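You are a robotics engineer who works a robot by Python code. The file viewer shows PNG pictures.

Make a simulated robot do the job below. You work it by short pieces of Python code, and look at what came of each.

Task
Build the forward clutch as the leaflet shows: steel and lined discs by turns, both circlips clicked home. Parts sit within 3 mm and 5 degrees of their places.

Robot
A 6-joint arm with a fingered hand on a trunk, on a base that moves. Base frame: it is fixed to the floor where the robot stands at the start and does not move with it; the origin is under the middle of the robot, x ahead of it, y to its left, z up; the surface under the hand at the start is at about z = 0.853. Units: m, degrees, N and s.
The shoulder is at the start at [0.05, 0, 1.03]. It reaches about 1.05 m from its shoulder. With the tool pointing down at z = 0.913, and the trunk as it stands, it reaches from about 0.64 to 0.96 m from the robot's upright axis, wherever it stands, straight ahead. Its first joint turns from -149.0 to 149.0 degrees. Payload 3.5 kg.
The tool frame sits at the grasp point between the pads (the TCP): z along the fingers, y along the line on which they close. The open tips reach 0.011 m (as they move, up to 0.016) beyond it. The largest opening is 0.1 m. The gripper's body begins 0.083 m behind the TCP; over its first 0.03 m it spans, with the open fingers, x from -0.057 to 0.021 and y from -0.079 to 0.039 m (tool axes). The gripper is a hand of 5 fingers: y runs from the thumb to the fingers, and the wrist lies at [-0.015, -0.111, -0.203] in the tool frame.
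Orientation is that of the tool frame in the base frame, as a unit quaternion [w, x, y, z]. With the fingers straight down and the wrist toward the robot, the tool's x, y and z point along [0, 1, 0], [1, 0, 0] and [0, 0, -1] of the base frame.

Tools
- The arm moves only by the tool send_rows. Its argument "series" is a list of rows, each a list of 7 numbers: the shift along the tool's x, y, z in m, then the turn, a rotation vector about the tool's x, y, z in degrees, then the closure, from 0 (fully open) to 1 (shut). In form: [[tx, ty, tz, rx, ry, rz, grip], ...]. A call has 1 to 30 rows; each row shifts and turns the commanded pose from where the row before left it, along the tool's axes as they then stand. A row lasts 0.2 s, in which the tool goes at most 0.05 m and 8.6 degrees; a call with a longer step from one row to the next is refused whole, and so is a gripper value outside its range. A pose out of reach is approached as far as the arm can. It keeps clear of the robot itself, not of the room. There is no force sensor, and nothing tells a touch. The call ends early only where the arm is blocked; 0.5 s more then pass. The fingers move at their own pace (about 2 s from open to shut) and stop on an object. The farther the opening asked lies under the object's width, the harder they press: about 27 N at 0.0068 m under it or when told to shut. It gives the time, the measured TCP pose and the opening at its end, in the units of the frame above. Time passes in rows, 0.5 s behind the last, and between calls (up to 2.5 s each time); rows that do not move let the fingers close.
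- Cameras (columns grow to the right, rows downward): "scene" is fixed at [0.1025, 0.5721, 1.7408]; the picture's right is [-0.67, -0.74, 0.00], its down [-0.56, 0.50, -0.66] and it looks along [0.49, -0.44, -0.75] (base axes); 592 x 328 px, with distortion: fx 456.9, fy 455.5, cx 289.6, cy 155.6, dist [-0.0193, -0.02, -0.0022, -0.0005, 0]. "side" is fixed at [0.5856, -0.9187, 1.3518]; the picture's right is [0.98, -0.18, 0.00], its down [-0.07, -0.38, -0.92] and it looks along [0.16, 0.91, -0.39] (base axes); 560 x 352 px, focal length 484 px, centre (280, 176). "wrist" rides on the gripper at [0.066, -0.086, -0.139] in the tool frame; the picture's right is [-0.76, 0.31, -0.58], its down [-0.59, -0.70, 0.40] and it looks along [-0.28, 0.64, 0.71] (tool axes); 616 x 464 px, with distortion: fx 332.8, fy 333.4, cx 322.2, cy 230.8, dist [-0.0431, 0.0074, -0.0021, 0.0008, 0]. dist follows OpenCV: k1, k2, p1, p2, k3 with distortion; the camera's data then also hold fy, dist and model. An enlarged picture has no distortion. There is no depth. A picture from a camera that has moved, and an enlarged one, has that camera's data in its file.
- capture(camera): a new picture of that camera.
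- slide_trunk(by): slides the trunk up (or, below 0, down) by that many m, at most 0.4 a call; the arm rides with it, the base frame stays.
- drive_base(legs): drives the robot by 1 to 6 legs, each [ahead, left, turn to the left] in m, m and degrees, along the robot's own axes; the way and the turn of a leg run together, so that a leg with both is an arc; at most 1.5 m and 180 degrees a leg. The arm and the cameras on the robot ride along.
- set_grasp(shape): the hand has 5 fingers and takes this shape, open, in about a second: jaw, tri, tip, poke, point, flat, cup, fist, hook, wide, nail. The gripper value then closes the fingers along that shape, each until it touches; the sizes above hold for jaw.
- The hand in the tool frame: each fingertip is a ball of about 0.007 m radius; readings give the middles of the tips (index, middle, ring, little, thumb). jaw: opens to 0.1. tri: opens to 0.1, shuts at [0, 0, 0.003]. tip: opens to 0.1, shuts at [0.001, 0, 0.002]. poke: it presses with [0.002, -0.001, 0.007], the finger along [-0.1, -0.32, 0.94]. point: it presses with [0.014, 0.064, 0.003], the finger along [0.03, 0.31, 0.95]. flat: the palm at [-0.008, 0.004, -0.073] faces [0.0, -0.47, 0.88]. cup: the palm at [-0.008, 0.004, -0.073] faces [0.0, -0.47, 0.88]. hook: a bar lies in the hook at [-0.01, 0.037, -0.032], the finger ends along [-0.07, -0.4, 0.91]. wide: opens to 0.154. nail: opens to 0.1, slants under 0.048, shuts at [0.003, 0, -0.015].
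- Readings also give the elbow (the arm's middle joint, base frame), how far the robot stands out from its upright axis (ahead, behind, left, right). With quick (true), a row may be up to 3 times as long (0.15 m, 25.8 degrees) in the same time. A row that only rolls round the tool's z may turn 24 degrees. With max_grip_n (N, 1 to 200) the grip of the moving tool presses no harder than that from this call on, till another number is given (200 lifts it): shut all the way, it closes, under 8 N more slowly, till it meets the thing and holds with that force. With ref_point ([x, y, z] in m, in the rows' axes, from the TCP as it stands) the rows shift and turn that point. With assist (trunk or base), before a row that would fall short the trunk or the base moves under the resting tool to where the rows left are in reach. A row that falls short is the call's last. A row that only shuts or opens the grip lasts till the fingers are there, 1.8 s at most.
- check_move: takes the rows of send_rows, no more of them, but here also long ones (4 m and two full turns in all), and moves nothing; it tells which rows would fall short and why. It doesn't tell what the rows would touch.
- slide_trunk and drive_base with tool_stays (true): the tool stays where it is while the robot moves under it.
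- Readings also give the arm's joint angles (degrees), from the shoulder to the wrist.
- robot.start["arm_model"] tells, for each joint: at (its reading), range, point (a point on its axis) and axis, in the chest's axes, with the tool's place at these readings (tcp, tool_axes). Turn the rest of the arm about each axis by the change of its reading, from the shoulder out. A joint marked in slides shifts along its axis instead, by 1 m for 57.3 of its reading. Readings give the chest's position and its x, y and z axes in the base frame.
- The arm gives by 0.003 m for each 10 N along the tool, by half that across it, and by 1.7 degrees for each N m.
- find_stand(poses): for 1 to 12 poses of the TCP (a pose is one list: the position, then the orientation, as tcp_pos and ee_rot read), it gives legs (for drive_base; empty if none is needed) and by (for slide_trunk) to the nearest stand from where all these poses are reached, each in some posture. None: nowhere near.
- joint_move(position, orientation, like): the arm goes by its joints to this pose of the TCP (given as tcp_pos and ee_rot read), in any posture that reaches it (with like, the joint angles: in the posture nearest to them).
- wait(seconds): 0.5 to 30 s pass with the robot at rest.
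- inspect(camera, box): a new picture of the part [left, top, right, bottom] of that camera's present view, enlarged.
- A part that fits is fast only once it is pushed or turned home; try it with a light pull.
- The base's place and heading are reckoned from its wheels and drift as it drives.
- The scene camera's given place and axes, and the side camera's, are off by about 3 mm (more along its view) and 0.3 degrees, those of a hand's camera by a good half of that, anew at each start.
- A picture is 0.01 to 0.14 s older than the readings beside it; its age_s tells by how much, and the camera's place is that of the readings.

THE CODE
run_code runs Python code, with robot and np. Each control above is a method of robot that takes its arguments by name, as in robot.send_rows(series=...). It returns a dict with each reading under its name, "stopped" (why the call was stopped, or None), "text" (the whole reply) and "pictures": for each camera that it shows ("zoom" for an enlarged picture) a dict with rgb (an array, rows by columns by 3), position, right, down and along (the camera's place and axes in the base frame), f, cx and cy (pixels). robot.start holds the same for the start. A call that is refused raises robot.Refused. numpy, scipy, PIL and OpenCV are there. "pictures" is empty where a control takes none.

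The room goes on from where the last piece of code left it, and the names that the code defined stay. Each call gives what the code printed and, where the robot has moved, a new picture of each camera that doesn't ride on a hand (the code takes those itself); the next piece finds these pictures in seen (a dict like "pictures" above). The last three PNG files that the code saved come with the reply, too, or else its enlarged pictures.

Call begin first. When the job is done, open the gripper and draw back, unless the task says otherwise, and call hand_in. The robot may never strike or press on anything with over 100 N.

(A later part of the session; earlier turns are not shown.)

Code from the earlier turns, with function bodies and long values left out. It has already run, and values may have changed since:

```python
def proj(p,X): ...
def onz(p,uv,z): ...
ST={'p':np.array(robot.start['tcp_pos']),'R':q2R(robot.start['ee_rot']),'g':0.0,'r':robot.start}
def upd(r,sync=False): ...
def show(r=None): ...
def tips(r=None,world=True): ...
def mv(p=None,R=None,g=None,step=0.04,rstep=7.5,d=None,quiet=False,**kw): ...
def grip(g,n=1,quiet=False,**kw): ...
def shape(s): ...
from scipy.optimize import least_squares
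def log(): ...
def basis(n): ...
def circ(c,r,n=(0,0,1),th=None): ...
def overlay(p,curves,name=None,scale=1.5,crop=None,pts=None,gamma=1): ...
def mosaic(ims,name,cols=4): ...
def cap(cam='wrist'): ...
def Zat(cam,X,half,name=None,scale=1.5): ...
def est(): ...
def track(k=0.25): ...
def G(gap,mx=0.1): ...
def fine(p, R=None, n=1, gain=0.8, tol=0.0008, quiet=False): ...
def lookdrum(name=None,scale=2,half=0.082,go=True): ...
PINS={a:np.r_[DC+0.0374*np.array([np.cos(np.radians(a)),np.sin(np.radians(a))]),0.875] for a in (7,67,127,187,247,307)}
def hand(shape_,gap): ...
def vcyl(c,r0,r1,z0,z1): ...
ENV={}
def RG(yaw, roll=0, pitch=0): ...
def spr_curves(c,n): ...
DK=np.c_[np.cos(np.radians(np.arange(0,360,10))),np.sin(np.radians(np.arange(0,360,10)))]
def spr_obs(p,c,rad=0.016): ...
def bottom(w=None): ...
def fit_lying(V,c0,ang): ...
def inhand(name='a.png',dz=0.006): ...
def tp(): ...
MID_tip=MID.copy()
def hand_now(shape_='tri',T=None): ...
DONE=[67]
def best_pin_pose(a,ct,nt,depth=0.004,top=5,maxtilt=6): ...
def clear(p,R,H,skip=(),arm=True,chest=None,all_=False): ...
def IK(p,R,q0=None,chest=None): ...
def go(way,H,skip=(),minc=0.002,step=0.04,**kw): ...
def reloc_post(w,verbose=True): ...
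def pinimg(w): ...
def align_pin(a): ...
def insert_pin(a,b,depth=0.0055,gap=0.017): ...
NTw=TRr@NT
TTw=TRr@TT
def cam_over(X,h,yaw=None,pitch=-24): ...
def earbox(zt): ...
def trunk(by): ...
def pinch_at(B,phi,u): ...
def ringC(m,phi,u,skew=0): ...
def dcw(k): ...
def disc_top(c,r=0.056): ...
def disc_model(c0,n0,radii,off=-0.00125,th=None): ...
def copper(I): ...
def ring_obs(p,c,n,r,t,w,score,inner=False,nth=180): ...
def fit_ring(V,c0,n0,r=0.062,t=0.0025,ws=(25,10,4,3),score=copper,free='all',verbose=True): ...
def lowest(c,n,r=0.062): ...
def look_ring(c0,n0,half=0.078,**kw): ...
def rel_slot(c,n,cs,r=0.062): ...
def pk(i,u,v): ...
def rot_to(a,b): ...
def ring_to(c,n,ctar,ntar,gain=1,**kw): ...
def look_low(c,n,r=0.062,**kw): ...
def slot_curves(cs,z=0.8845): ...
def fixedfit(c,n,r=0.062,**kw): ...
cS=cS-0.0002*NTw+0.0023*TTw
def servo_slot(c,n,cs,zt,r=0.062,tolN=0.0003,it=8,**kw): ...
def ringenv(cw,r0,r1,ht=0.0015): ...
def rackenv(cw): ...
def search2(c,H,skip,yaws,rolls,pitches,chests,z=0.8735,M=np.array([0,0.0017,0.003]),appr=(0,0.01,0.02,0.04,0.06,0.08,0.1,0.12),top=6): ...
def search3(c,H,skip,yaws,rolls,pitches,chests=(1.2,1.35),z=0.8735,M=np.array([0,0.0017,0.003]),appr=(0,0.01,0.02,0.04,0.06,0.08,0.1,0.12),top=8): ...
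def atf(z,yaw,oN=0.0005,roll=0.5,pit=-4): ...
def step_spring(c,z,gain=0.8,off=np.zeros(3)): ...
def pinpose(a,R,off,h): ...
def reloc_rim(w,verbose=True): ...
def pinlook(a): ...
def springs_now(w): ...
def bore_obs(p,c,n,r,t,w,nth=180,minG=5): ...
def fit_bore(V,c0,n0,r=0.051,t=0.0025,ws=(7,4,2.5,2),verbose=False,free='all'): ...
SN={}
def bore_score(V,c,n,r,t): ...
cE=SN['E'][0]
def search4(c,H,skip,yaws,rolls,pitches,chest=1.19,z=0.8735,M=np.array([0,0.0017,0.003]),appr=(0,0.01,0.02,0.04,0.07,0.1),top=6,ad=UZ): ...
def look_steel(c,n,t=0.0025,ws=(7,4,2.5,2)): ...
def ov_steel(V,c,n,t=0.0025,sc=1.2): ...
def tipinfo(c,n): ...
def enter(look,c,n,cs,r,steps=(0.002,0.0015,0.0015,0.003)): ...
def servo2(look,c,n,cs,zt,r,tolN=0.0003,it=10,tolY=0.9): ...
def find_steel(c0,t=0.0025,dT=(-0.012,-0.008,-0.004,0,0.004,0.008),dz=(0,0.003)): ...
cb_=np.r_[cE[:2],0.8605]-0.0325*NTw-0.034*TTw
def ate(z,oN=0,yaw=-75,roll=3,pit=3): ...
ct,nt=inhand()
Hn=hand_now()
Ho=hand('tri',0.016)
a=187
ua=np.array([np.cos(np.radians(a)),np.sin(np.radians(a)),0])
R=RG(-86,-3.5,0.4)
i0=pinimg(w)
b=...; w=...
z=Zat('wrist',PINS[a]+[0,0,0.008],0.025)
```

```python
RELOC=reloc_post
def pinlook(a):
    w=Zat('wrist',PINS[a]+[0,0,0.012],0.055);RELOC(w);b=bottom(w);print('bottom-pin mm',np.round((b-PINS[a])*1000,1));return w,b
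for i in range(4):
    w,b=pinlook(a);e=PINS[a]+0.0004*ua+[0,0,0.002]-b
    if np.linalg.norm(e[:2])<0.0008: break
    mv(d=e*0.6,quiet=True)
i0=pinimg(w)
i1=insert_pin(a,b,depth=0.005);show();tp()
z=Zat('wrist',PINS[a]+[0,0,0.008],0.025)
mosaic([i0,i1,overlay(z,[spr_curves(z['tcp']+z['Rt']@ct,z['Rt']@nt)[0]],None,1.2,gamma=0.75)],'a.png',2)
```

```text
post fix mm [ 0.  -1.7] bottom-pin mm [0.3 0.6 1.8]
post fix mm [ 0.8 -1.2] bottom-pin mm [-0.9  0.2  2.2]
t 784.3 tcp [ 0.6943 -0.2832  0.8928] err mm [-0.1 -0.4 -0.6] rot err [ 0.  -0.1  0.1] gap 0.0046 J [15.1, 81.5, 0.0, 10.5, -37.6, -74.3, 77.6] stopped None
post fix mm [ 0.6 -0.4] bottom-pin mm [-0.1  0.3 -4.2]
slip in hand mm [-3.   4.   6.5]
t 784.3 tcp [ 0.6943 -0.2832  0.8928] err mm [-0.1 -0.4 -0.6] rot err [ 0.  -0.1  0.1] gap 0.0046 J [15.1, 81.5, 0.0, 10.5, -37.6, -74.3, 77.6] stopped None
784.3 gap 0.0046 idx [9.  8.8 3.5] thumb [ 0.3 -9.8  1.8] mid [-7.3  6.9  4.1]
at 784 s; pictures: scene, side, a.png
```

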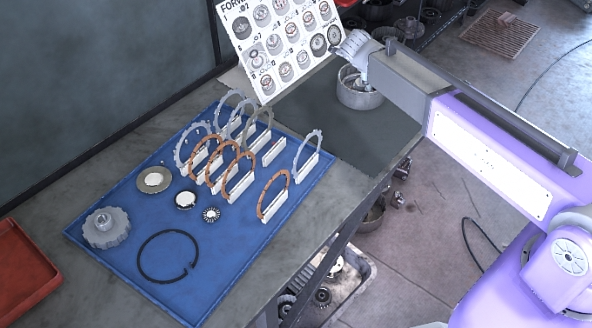

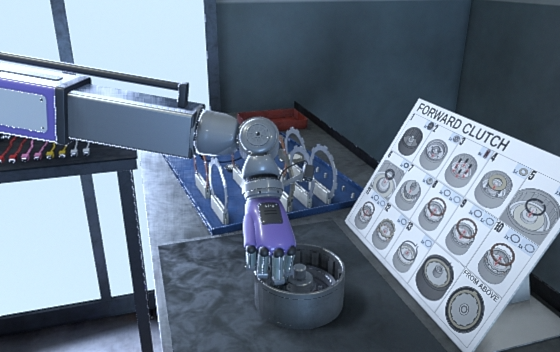

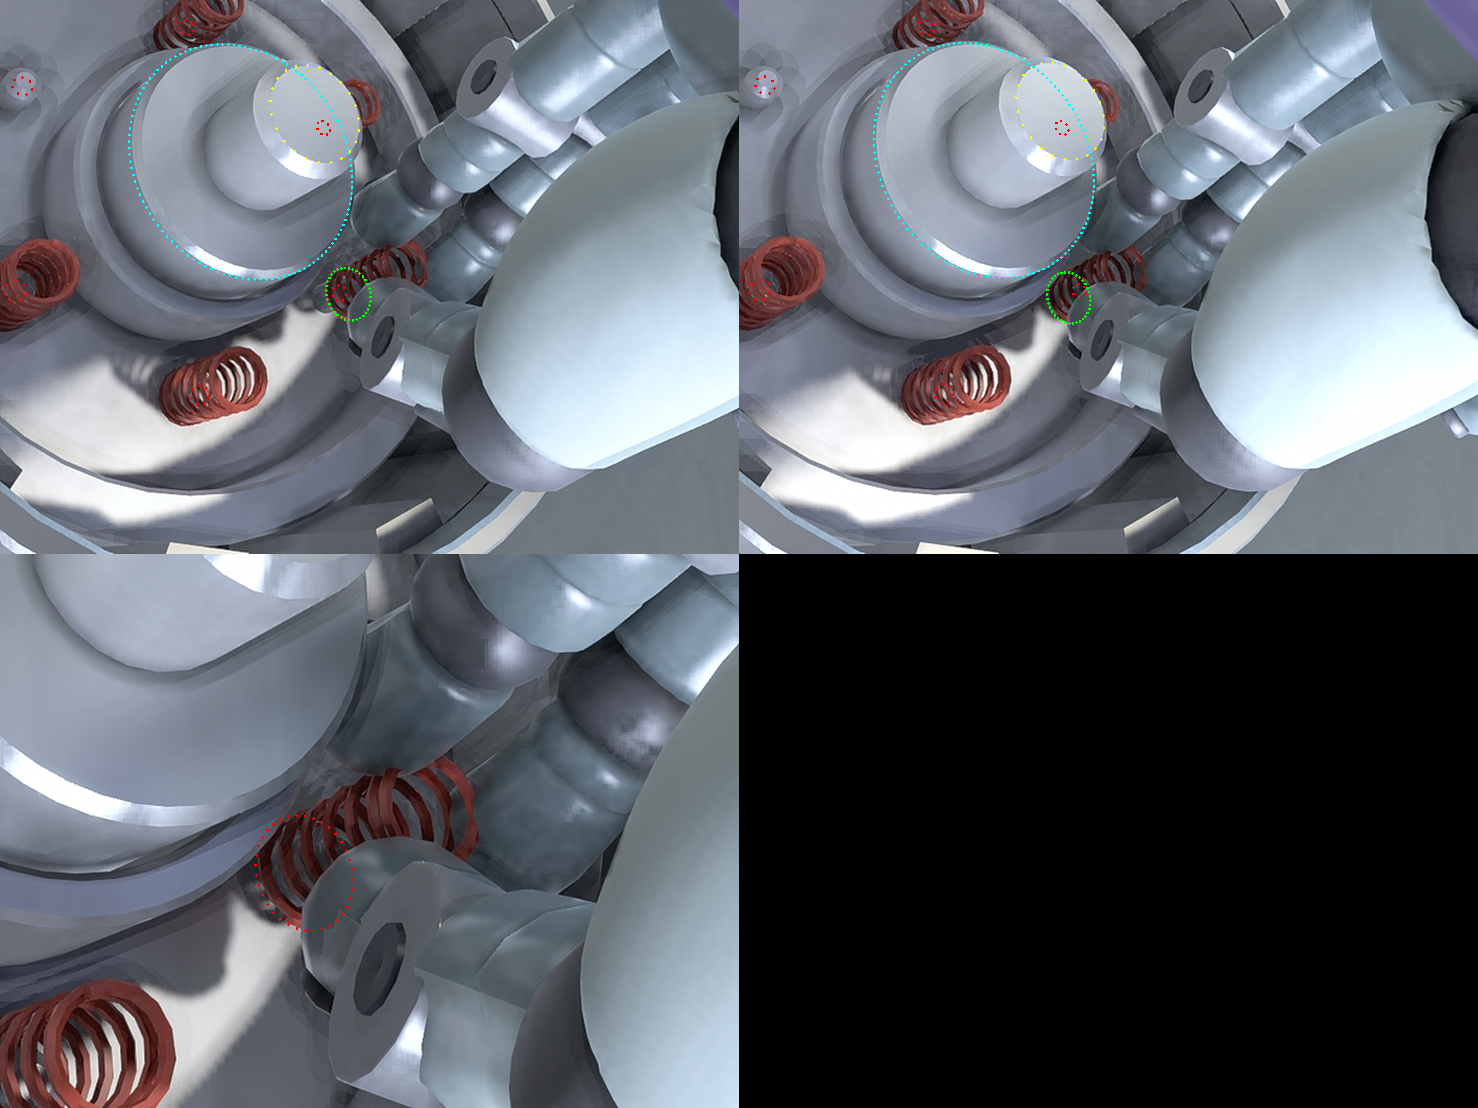

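```python
grip(G(0.015),n=3,max_grip_n=200,quiet=True);tp()
mv(d=[0,0,0.012],step=0.003,quiet=True);mv(d=0.002*ua+[0,0,0.03],step=0.012,quiet=True);mv(d=[0,0,0.04],quiet=True)
DONE.append(187) if isinstance(DONE,list) else DONE.add(187)
ENV['p187']=vcyl(PINS[187],0,0.0056,0.86,0.8885)
w=lookdrum();springs_now(w)
overlay(w,[np.vstack([circ(P_,0.0017,th=np.linspace(0,6.28,8)) for P_ in PINS.values()])],'a.png',1.5,gamma=0.8);
```

```text
786.3 gap 0.0157 idx [ 9.3 15.   2.2] thumb [  0.2 -14.2   3.4] mid [-8.  11.7  3.9]
reloc shift mm [ 0.6452 -0.01    0.4628]
{67: array([ 0.4, -0.2]), 127: array([ 0.6, -0.9]), 187: array([-0.1, -0.4]), 247: array([ 0.7, -1. ]), 307: array([ 0.2, -1.5])}
at 792 s; pictures: scene, side, a.png
```

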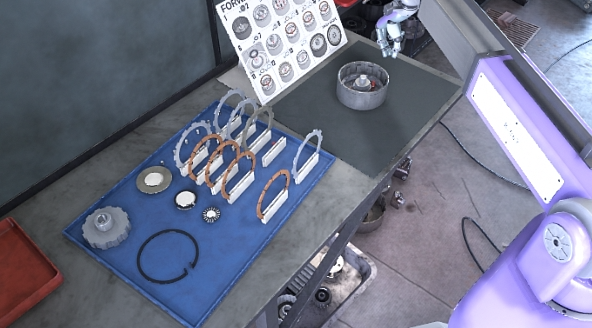

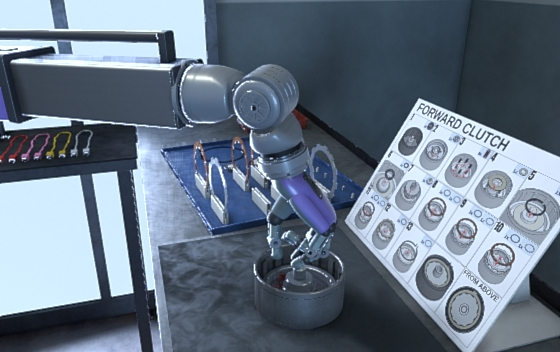

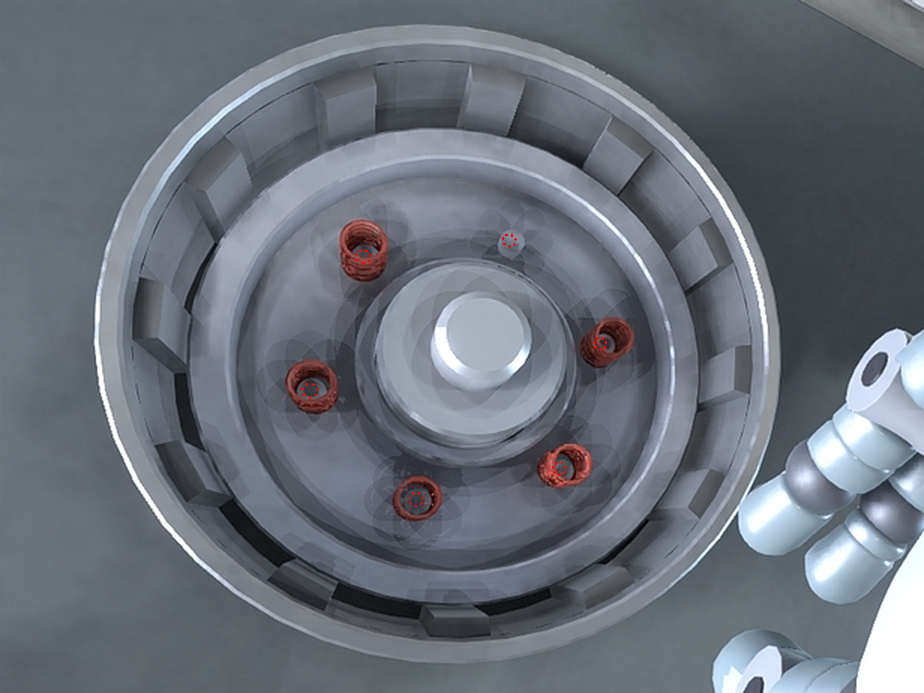

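```python
mv([0.66,-0.30,1.03],RG(0,0,0),quiet=True);track()
shape('nail');ims=[]
for gap in (0.035,0.022,0.011):
    grip(G(gap),3,quiet=True);print(gap,ST['r']['finger_gap'],np.round(np.array(ST['r']['fingertips'])*1000,1).tolist())
    v=Zat('side',ST['mp']+[0,0,0.035],0.06)
    gr=[np.array([ST['mp']+ST['mR']@[0,y,z] for y in np.arange(-0.06,0.061,0.01) for z in np.arange(-0.08,0.011,0.01)])]
    ims.append(overlay(v,gr,scale=1.3,pts=tips()[[0,4]]))
ims.append(Zat('wrist',ST['mp'],0.04)['rgb'])
mosaic(ims,'a.png',2)
```

```text
0.035 0.0356 [[2.4, 25.5, -14.4], [-9.3, -11.6, -31.8], [-23.5, -16.7, -41.4], [-33.3, -15.9, -49.2], [2.3, -24.9, -15.3]]
0.022 0.0218 [[2.4, 18.6, -14.5], [-9.3, -11.6, -31.8], [-23.5, -16.7, -41.4], [-33.3, -15.9, -49.2], [3.0, -19.0, -14.9]]
0.011 0.0105 [[3.7, 12.9, -14.9], [-8.7, -11.7, -31.4], [-23.5, -16.7, -41.4], [-33.3, -15.9, -49.2], [2.7, -12.9, -15.2]]
at 799 s; pictures: scene, side, a.png
```

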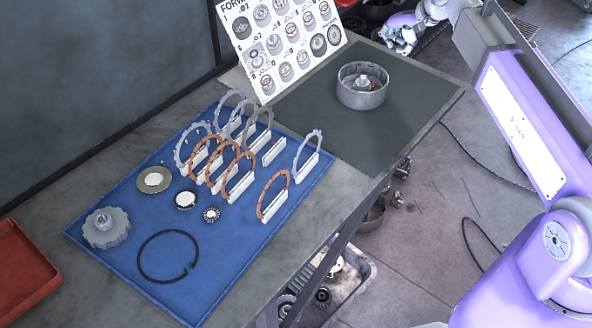

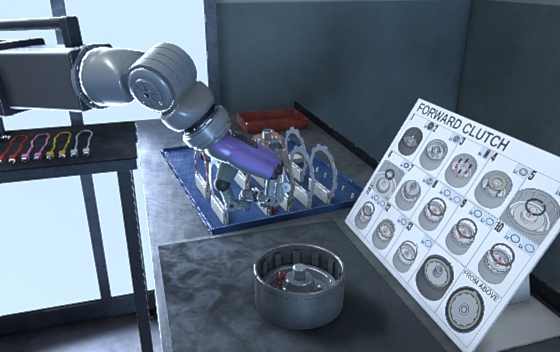

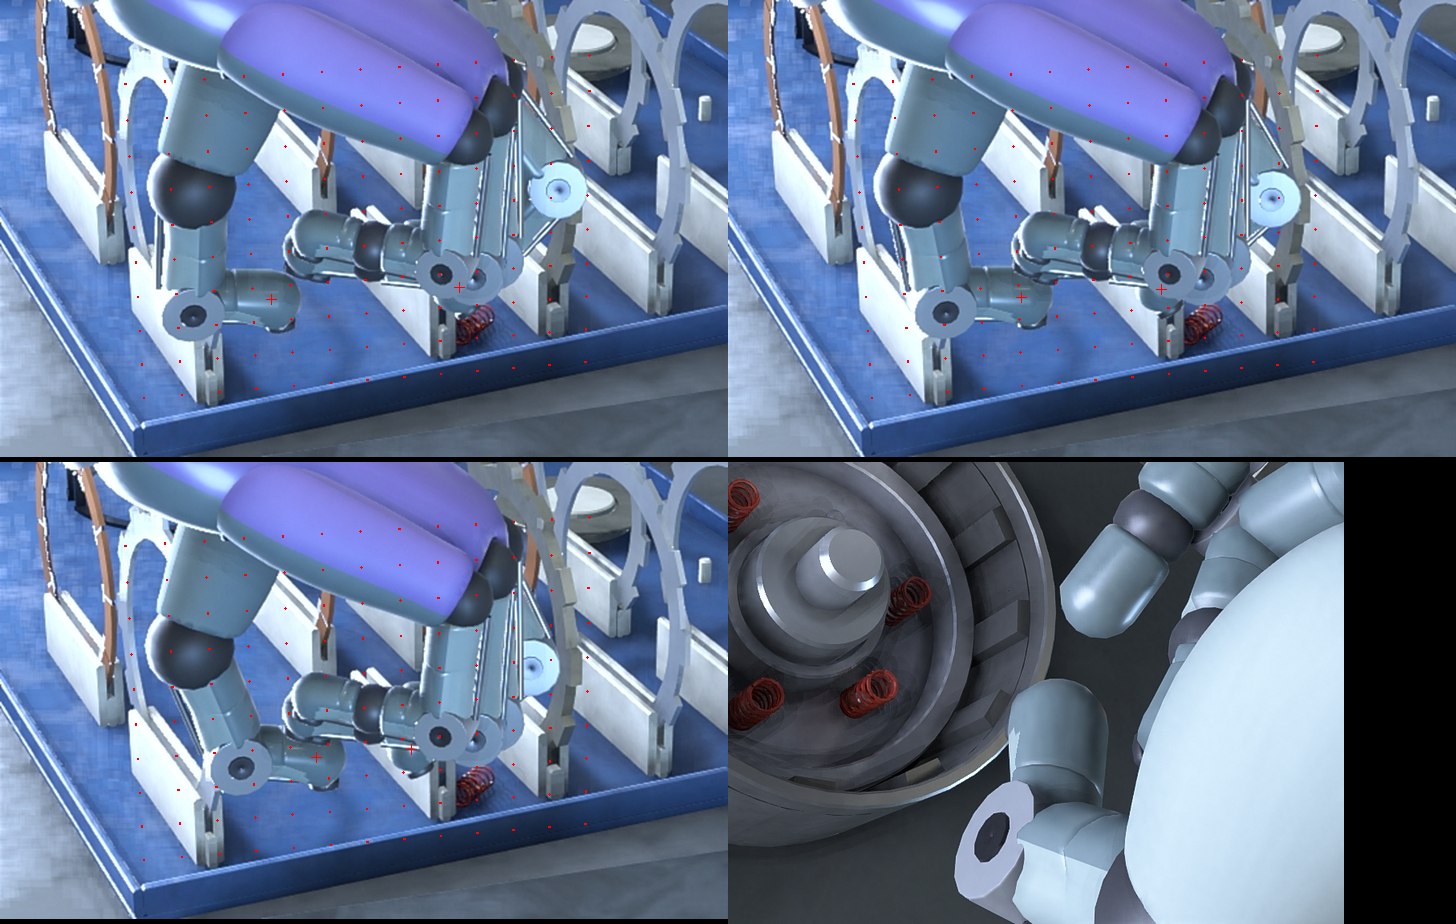

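```python
shape('tip');grip(G(0.022),3,quiet=True);MID=MID_tip.copy();Ht=hand('tip',0.022)
def atb(c,z,yaw=-70,roll=3,pit=0,oN=0):
    R=RG(yaw,roll,pit);return np.r_[c[:2],z]+oN*NTw-R@MID,R
go([(np.array([0.70,-0.10,1.03]),RG(-55,0,0)),atb(cb_,1.02,oN=-0.01),atb(cb_,0.915,oN=-0.002)],Ht,skip=('spb',));track()
V=[Zat('wrist',cb_,0.03),Zat('side',cb_,0.025),Zat('scene',cb_,0.025)]
cb_,nb_=fit_lying(V[:1],cb_,(45,55))
print('N,T',np.round([(cb_-cE)@NTw*1000,(cb_-cE)@TTw*1000],1),'axis rel NT',np.degrees(np.arctan2(nb_@TTw,nb_@NTw)))
mosaic([overlay(v,spr_curves(cb_,nb_),scale=1.1) for v in V],'a.png',2)
for al in (0,0.002,0.004):
  for yaw in (-76,-68,-60,-52,-44):
    best=max((min(clear(atb(cb_+nb_*al,0.8605,yaw,roll,pit)[0]+[0,0,dz],RG(yaw,roll,pit),Ht,skip=('spb','table')) for dz in (0,0.01,0.02,0.04)),roll,pit) for roll in (-6,-3,0,3,6) for pit in (0,))
    print(al,yaw,best)
```

```text
path clearance (0.0176, 'E', (6, 24, -41), array([0.741, 0.039, 0.918])) IK bad [] 0 end q [-12.1  83.4   0.    9.6 -37.2 -77.6  89.5]
lying [0.7405 0.0386 0.8605] 51.5 1.94
N,T [-35.7 -34.8] axis rel NT 37.743794740907
0 -76 ((0.0006, 'rackS2', (0, -18, 3)), -6, 0)
0 -68 ((-0.0029, 'rackS2', (0, -31, -23)), -6, 0)
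0 -60 ((-0.0069, 'rackS2', (0, -31, -23)), -6, 0)
0 -52 ((-0.0105, 'rackS2', (0, -29, -17)), -6, 0)
0 -44 ((-0.0135, 'rackS2', (0, -25, -10)), 6, 0)
0.002 -76 ((0.0022, 'E', (10, 28, -84)), -6, 0)
0.002 -68 ((-0.0015, 'E', (10, 28, -84)), -6, 0)
0.002 -60 ((-0.0054, 'rackS2', (0, -31, -23)), -6, 0)
0.002 -52 ((-0.0089, 'rackS2', (0, -29, -17)), -6, 0)
0.002 -44 ((-0.0125, 'rackS2', (0, -29, -17)), -6, 0)
0.004 -76 ((0.0022, 'rackS2', (-10, 12, -31)), -3, 0)
0.004 -68 ((-0.0011, 'rackS2', (0, -31, -23)), -3, 0)
0.004 -60 ((-0.0051, 'rackS2', (0, -31, -23)), -3, 0)
0.004 -52 ((-0.0083, 'rackS2', (0, -29, -17)), -3, 0)
0.004 -44 ((-0.0115, 'E', (10, 28, -84)), -6, 0)
at 808 s; pictures: scene, side, a.png
```

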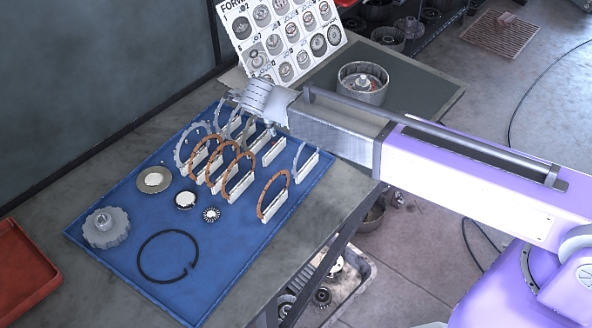

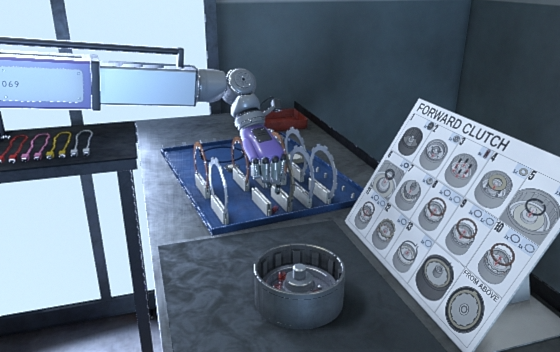

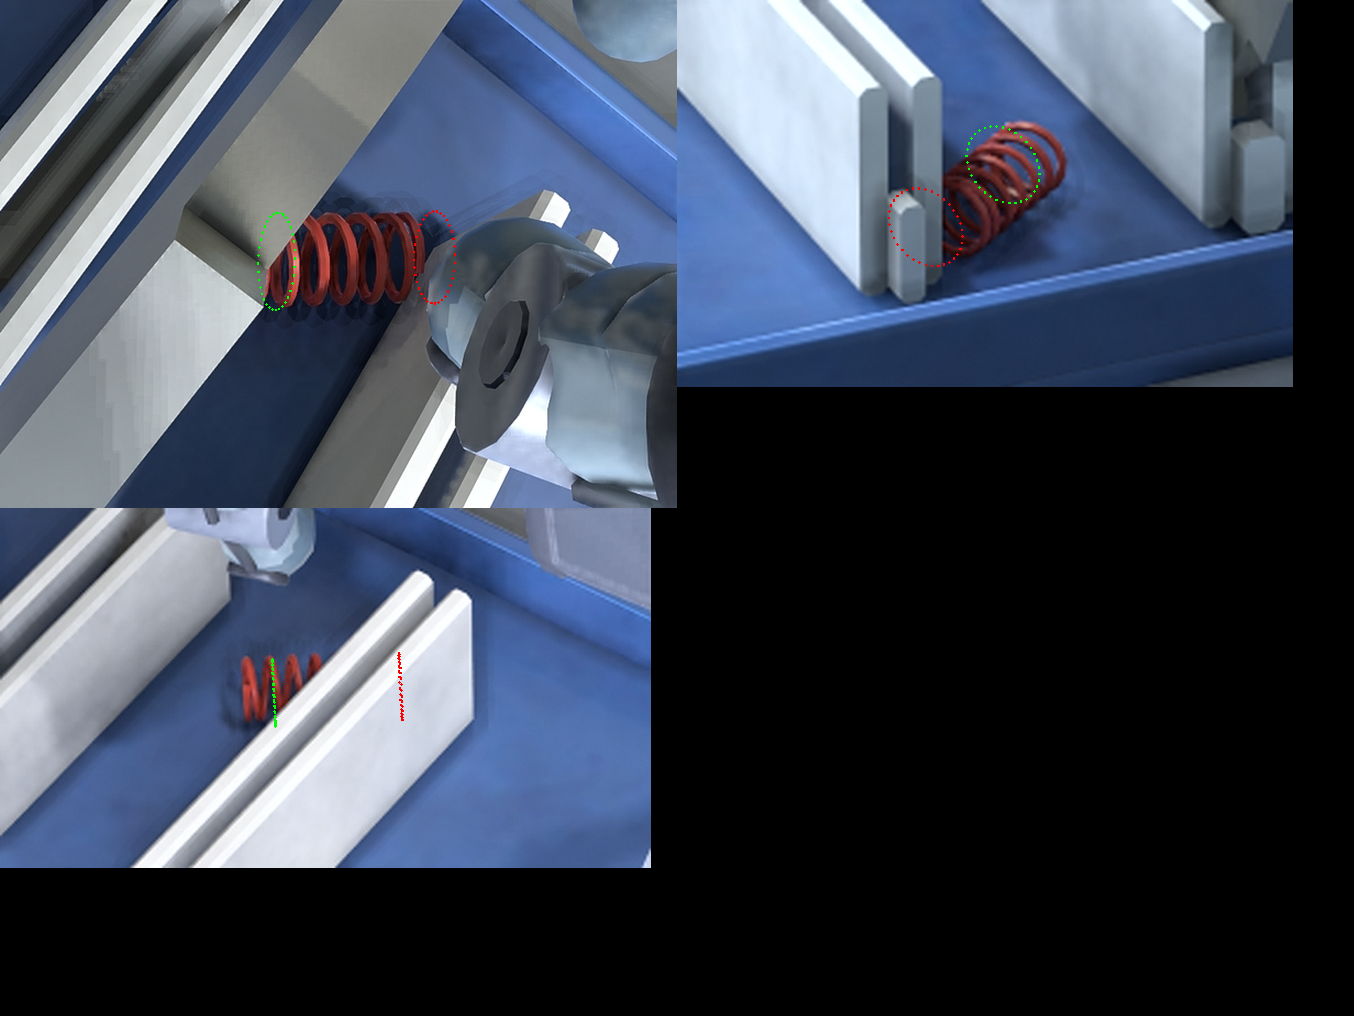

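```python
cb_=cb_+0.0043*nb_;grip(G(0.027),2,quiet=True);Ht=hand('tip',0.027)
p1,R1=atb(cb_,0.8605,-76.3,-2,0,oN=0.0003)
print([clear(p1+[0,0,dz],R1,Ht,skip=('spb','table'),all_=True)[:2] for dz in (0,0.02)])
mv(p1+[0,0,0.035],R1,step=0.01,quiet=True);fine(p1+[0,0,0.035],R1,n=2,gain=0.6)
mv(p1+[0,0,0.012],R1,step=0.006,quiet=True);fine(p1+[0,0,0.012],R1,n=2,gain=0.6)
mv(p1+[0,0,0.004],R1,step=0.004,quiet=True);est();m=ST['ep']+ST['eR']@MID;print('pinch-spring N,T,z',np.round([(m-cb_)@NTw*1000,(m-cb_)@TTw*1000,(m-cb_)[2]*1000],1));show()
V=[Zat('wrist',cb_,0.03),Zat('side',cb_,0.025),Zat('scene',cb_,0.025)]
mosaic([overlay(v,spr_curves(cb_,nb_),scale=1.1,pts=tips()[[0,4]]) for v in V],'a.png',2)
```

```text
[[(0.002, 'rackS2', (-10, 11, -31)), (0.0063, 'E', (10, 28, -84))], [(0.0043, 'rackS2', (0, -24, -4)), (0.0074, 'E', (8, 11, -91))]]
fine err mm [-1.4 -0.8  1. ] rot [ 0.01 -0.02  0.03]
fine err mm [1.1 0.2 1. ] rot [ 0.18 -0.26 -0.01]
pinch-spring N,T,z [1.7 0.4 4.9]
t 812.5 tcp [0.7435 0.0427 0.8688] err mm [0.3 1.  1.3] rot err [ 0.2 -0.4  0.1] gap 0.0239 J [-12.7, 79.8, 0.0, 11.7, -37.3, -82.5, 94.4] stopped None
at 813 s; pictures: scene, side, a.png
```

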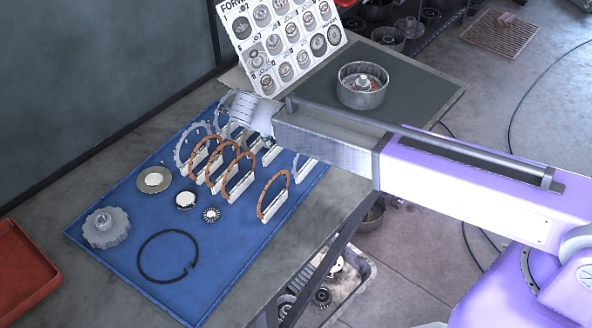

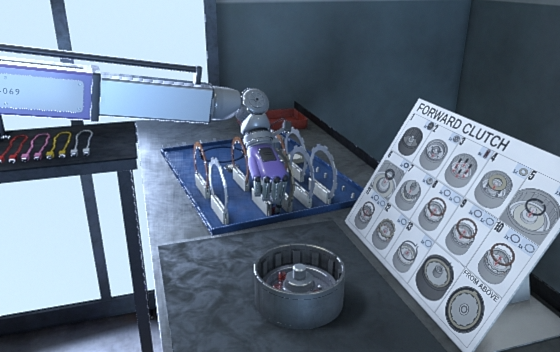

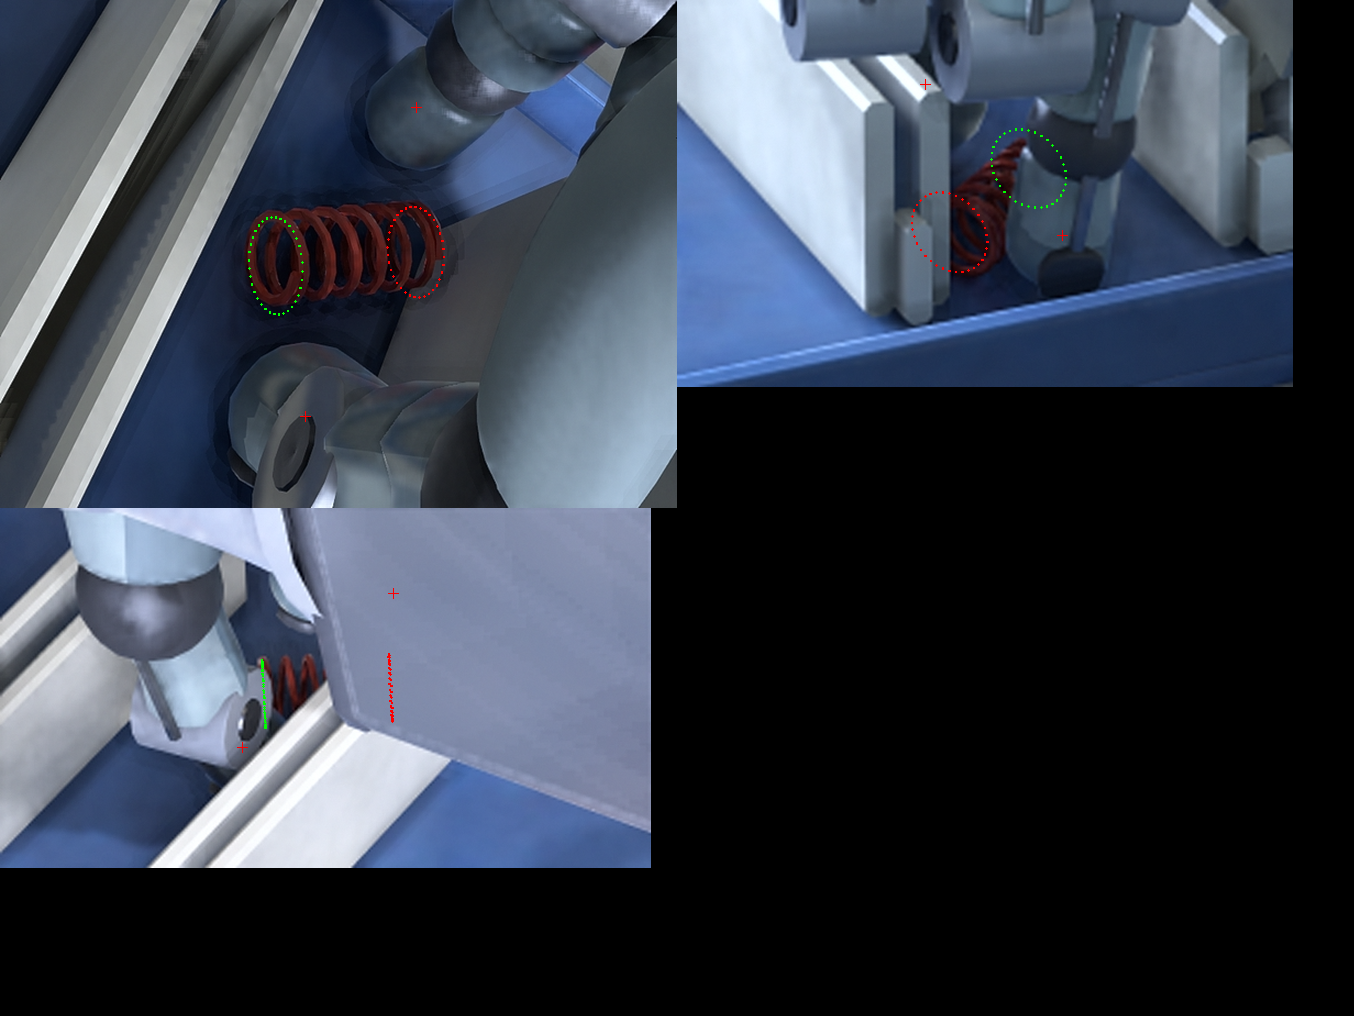

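```python
mv(d=[0,0,-0.0050]-0.001*NTw,step=0.002,quiet=True);est();m=ST['ep']+ST['eR']@MID;print('pinch-spring N,T,z',np.round([(m-cb_)@NTw*1000,(m-cb_)@TTw*1000,(m-cb_)[2]*1000],1));tp()
for i in range(5):
    grip(1,n=1,max_grip_n=4,quiet=True);tp();T=tips(world=False)
    if T[0,1]-T[4,1]<0.0255: break
V=[Zat('wrist',cb_,0.03),Zat('side',cb_,0.025)]
mosaic([overlay(v,[],scale=1.2,pts=tips()[[0,4]],gamma=0.7) for v in V],'a.png',2)
```

```text
pinch-spring N,T,z [-1.2  1.4  2.9]
813.6 gap 0.0261 idx [ 0.8 21.4  3.9] thumb [  1.7 -21.8   2.9] mid [ -8.7 -11.9 -31.5]
816.8 gap 0.015 idx [ 1.  14.3  3. ] thumb [-0.1 -7.4  2. ] mid [ -9.1 -13.1 -36.2]
at 817 s; pictures: scene, side, a.png
```

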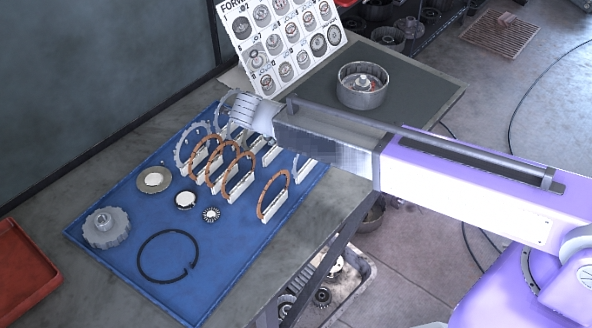

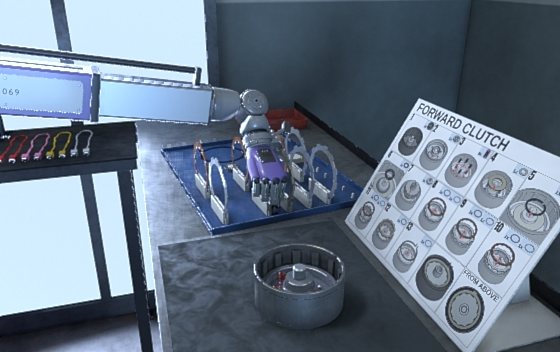

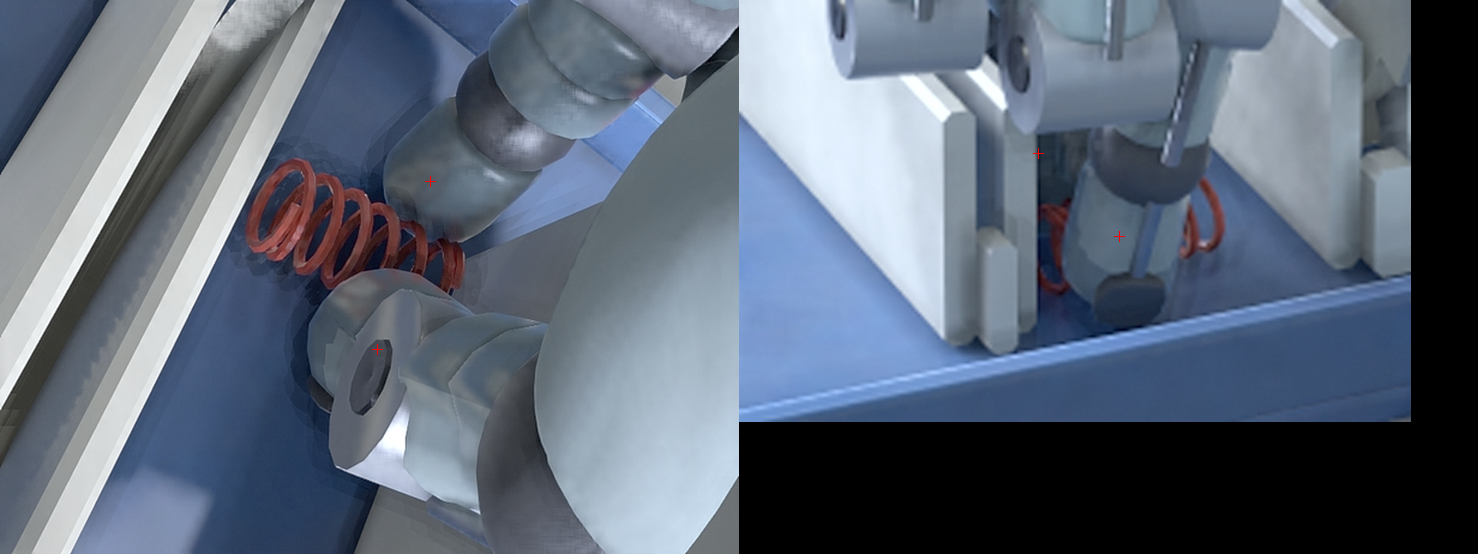

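```python
w=V[0];T=tips(world=False);Tw=T@w['Rt'].T+w['tcp'];m=(Tw[0]+Tw[4])/2;print('tips',Tw[[0,4]])
def fit_free(views,c0,n0,rad=0.02):
    O=[(p,spr_obs(p,c0,rad)) for p in views];O=[(p,o) for p,o in O if o is not None];a,b=basis(n0)
    def un(x):
        n=n0+(a*x[3]+b*x[4])*0.05;return c0+x[:3]*1e-3,n/np.linalg.norm(n)
    def f(x):
        X=np.vstack(spr_curves(*un(x)));return np.concatenate([((proj(p,X)@DK.T).max(0)-o[0])/o[1]*1000 for p,o in O]+[x*0.02])
    x=least_squares(f,np.zeros(5),loss='soft_l1',f_scale=0.5).x;x=least_squares(f,x,loss='cauchy',f_scale=0.3).x
    c,n=un(x);print('spring',c,n,np.median(np.abs(f(x))).round(2));return c,n
c,n=fit_free(V,np.r_[m[:2],0.862]+0.002*NTw,NTw)
print('pinch rel spring: along',(m-c)@n,'vertical',(m-c-n*((m-c)@n))[2],'tilt',np.degrees(np.arcsin(n[2])))
mosaic([overlay(v,spr_curves(c,n),scale=1.2,pts=Tw[[0,4]],gamma=0.7) for v in V],'a.png',2)
```

```text
tips [[0.746  0.0285 0.8637]
 [0.7398 0.0493 0.8648]]
spring [0.7479 0.0383 0.8601] [ 0.8279  0.5509 -0.105 ] 0.35
pinch rel spring: along -0.004175081825134429 vertical 0.0037218572105669036 tilt -6.024662253920335
at 817 s; pictures: a.png
```

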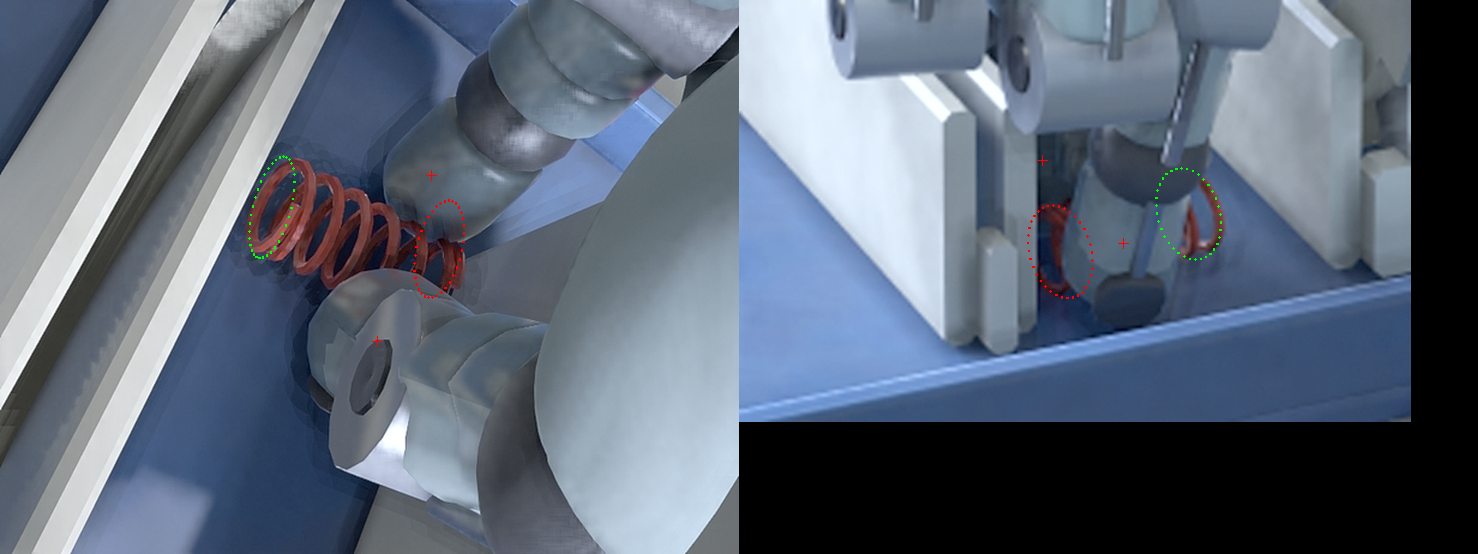

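```python
print(ST['p']+ST['R']@MID,ST['mp']+ST['mR']@MID)
grip(G(0.021),n=2,max_grip_n=200,quiet=True);tp()
w=Zat('wrist',c,0.03);c,n=fit_lying([w],np.r_[c[:2],0.8605],(15,30));m=w['tcp']+w['Rt']@MID
print('spring-pinch N,T,z',np.round([(c-m)@NTw*1000,(c-m)@TTw*1000,(c-m)[2]*1000],1))
mv(d=np.r_[(c-m)[:2]*0.9,0.001],step=0.003,quiet=True)
for i in range(3):
    w=Zat('wrist',c,0.03);c,n=fit_lying([w],np.r_[c[:2],0.8605],(15,30));m=w['tcp']+w['Rt']@MID
    print('spring-pinch N,T,z',np.round([(c-m)@NTw*1000,(c-m)@TTw*1000,(c-m)[2]*1000],1),'cmd z',(ST['p']+ST['R']@MID)[2].round(4))
    cz=(ST['p']+ST['R']@MID)[2]
    if m[2]<0.8615 or cz<0.8585: break
    mv(d=[0,0,max(0.8607-m[2],0.858-cz)],step=0.002,quiet=True)
tp();show()
V=[Zat('wrist',c,0.03),Zat('side',c,0.025)]
mosaic([overlay(v,spr_curves(c,n),scale=1.2,pts=tips()[[0,4]],gamma=0.7) for v in V],'a.png',2)
```

```text
[0.7425 0.0418 0.8595] [0.7417 0.0435 0.8642]
818.3 gap 0.0156 idx [ 1.  15.9  2.9] thumb [-0.2 -9.5  0.7] mid [ -9.1 -13.1 -36.2]
lying [0.7474 0.0388 0.8605] 27.8 0.3
spring-pinch N,T,z [ 4.7 -3.4 -1.6]
lying [0.7488 0.0388 0.8605] 24.4 0.27
spring-pinch N,T,z [ 2.5 -1.6 -3.2] cmd z 0.8605
lying [0.749  0.0391 0.8605] 24.7 0.42
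spring-pinch N,T,z [ 2.1 -1.4 -3.2] cmd z 0.858
820.8 gap 0.0169 idx [ 0.9 11.2  2.3] thumb [  0.2 -11.8   3.9] mid [ -9.1 -13.1 -36.2]
t 820.8 tcp [0.7462 0.0396 0.8667] err mm [-0.8  0.1  5.7] rot err [ 0.3 -0.2  0.1] gap 0.0169 J [-12.3, 79.6, 0.0, 11.9, -37.2, -82.3, 94.0] stopped None
at 821 s; pictures: scene, side, a.png
```

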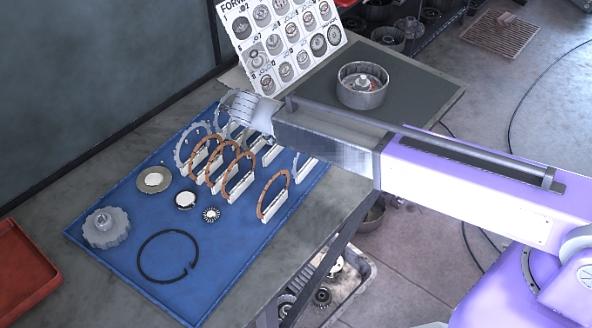

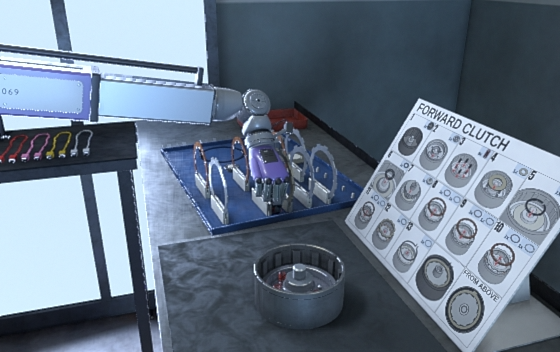

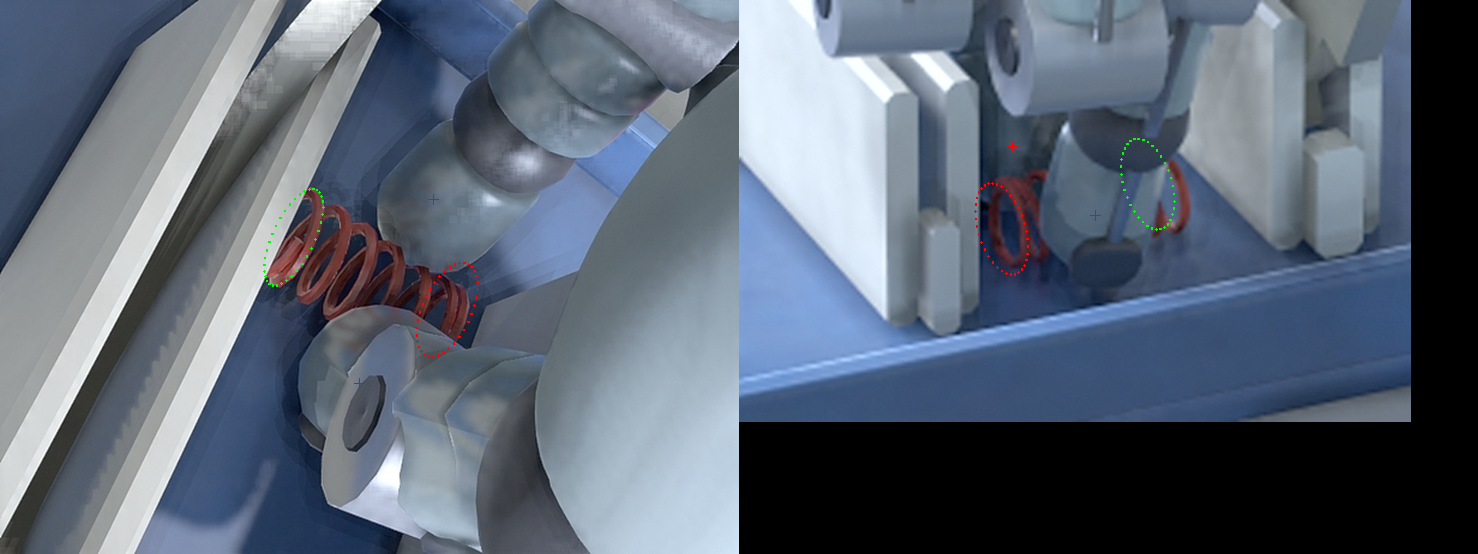

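```python
mv(d=[0,0,0.008],step=0.003,quiet=True);grip(G(0.021),n=1,quiet=True);tp();show()
sc=cap('scene')
for uv in ((268,100),(330,158),(365,183),(350,42),(465,85)): print(uv,onz(sc,np.array(uv,float),0.855).round(3))
pts=np.array([[0.78,-0.087,0.855],[0.75,-0.11,0.855],[0.72,-0.12,0.855],[0.69,-0.13,0.855]])
overlay(seen['scene'] if False else sc,[],'a.png',2,pts=pts)
overlay(cap('side'),[],'b.png',2,pts=pts)
c_,n_,_=look_steel(SN['S1'][0],NTw);rel_slot(c_,n_,cS,0.0665);
```

```text
823.2 gap 0.0167 idx [1.7 7.4 1.3] thumb [  0.  -10.7   2.2] mid [ -9.1 -13.1 -36.2]
t 823.2 tcp [0.7456 0.0392 0.8685] err mm [-1.4 -0.3 -0.5] rot err [ 0.  -0.2  0.1] gap 0.0167 J [-12.4, 79.9, 0.0, 11.9, -37.3, -82.6, 94.0] stopped None
(268, 100) [ 0.895 -0.059  0.855]
(330, 158) [ 0.614 -0.031  0.855]
(365, 183) [ 0.498 -0.035  0.855]
(350, 42) [ 0.933 -0.452  0.855]
(465, 85) [ 0.545 -0.544  0.855]
yaw 0.4 tilt 1.3 low N,T mm [-148.3 -140.2] z 0.8578 hand z 0.8685
at 823 s; pictures: scene, side, a.png, b.png
```

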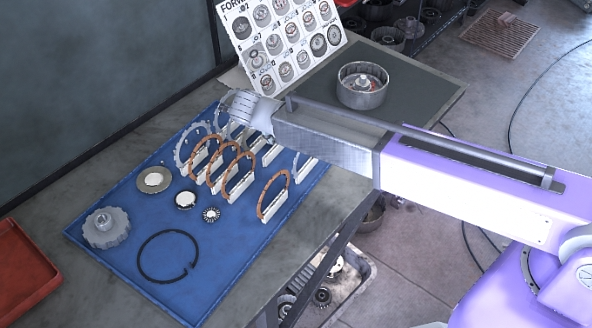

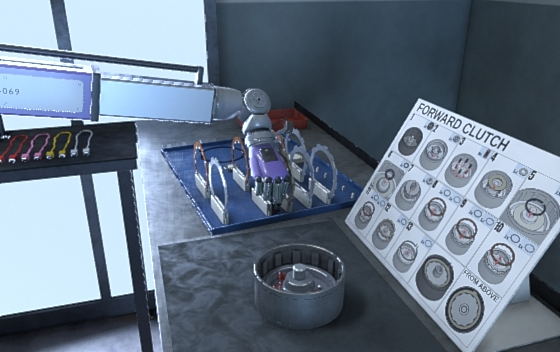

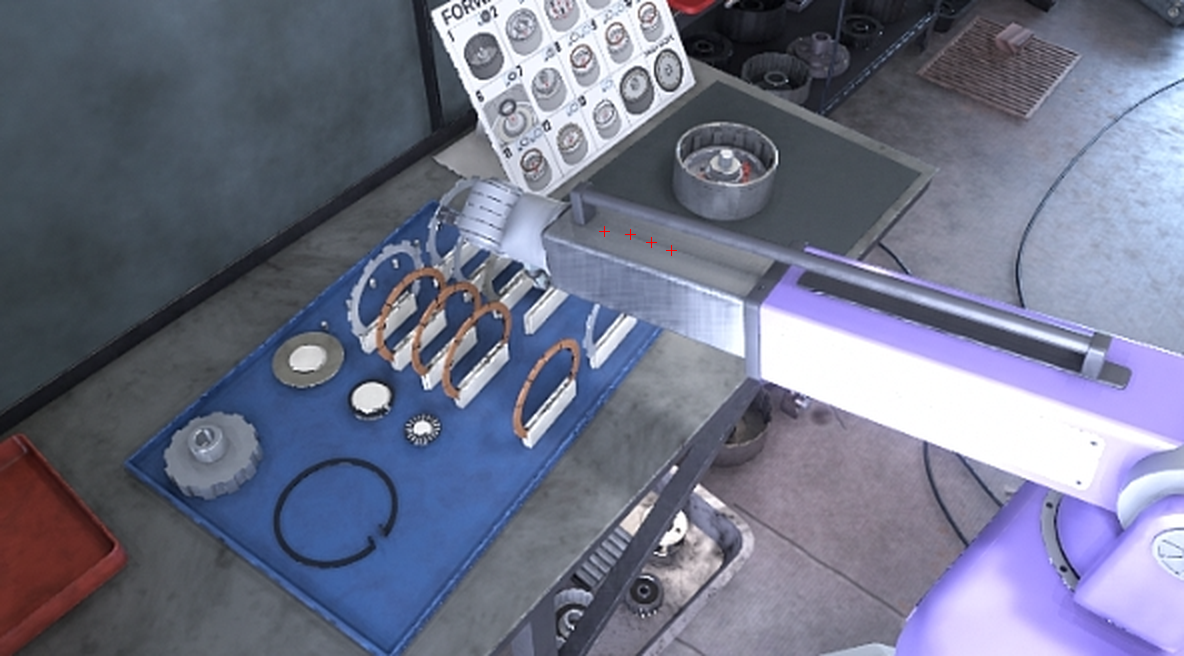

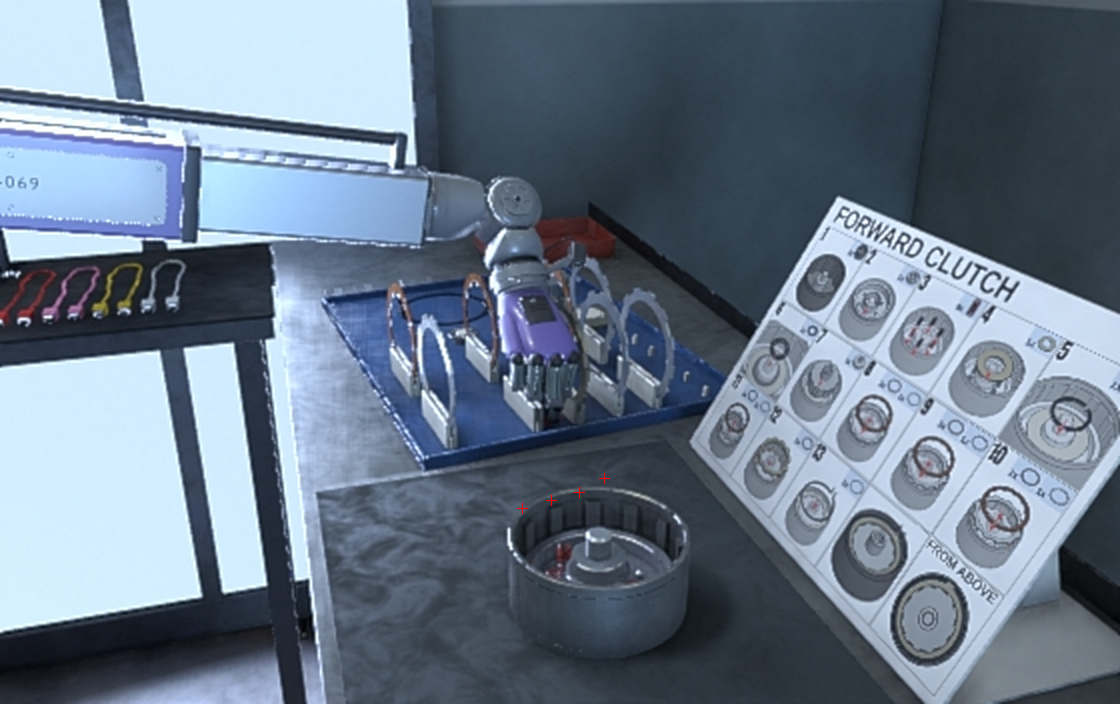

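```python
upd(robot.wait(seconds=1));tp()
V=[Zat('wrist',c,0.03),Zat('side',c,0.025)]
mosaic([overlay(v,[],scale=1.2,pts=tips()[[0,4]],gamma=0.7) for v in V],'a.png',2);print(ST['g'])
```

```text
824.5 gap 0.0171 idx [2.6 4.4 1.1] thumb [  0.1 -10.5   3.4] mid [ -9.1 -13.1 -36.2]
0.79
at 824 s; pictures: scene, side, a.png
```

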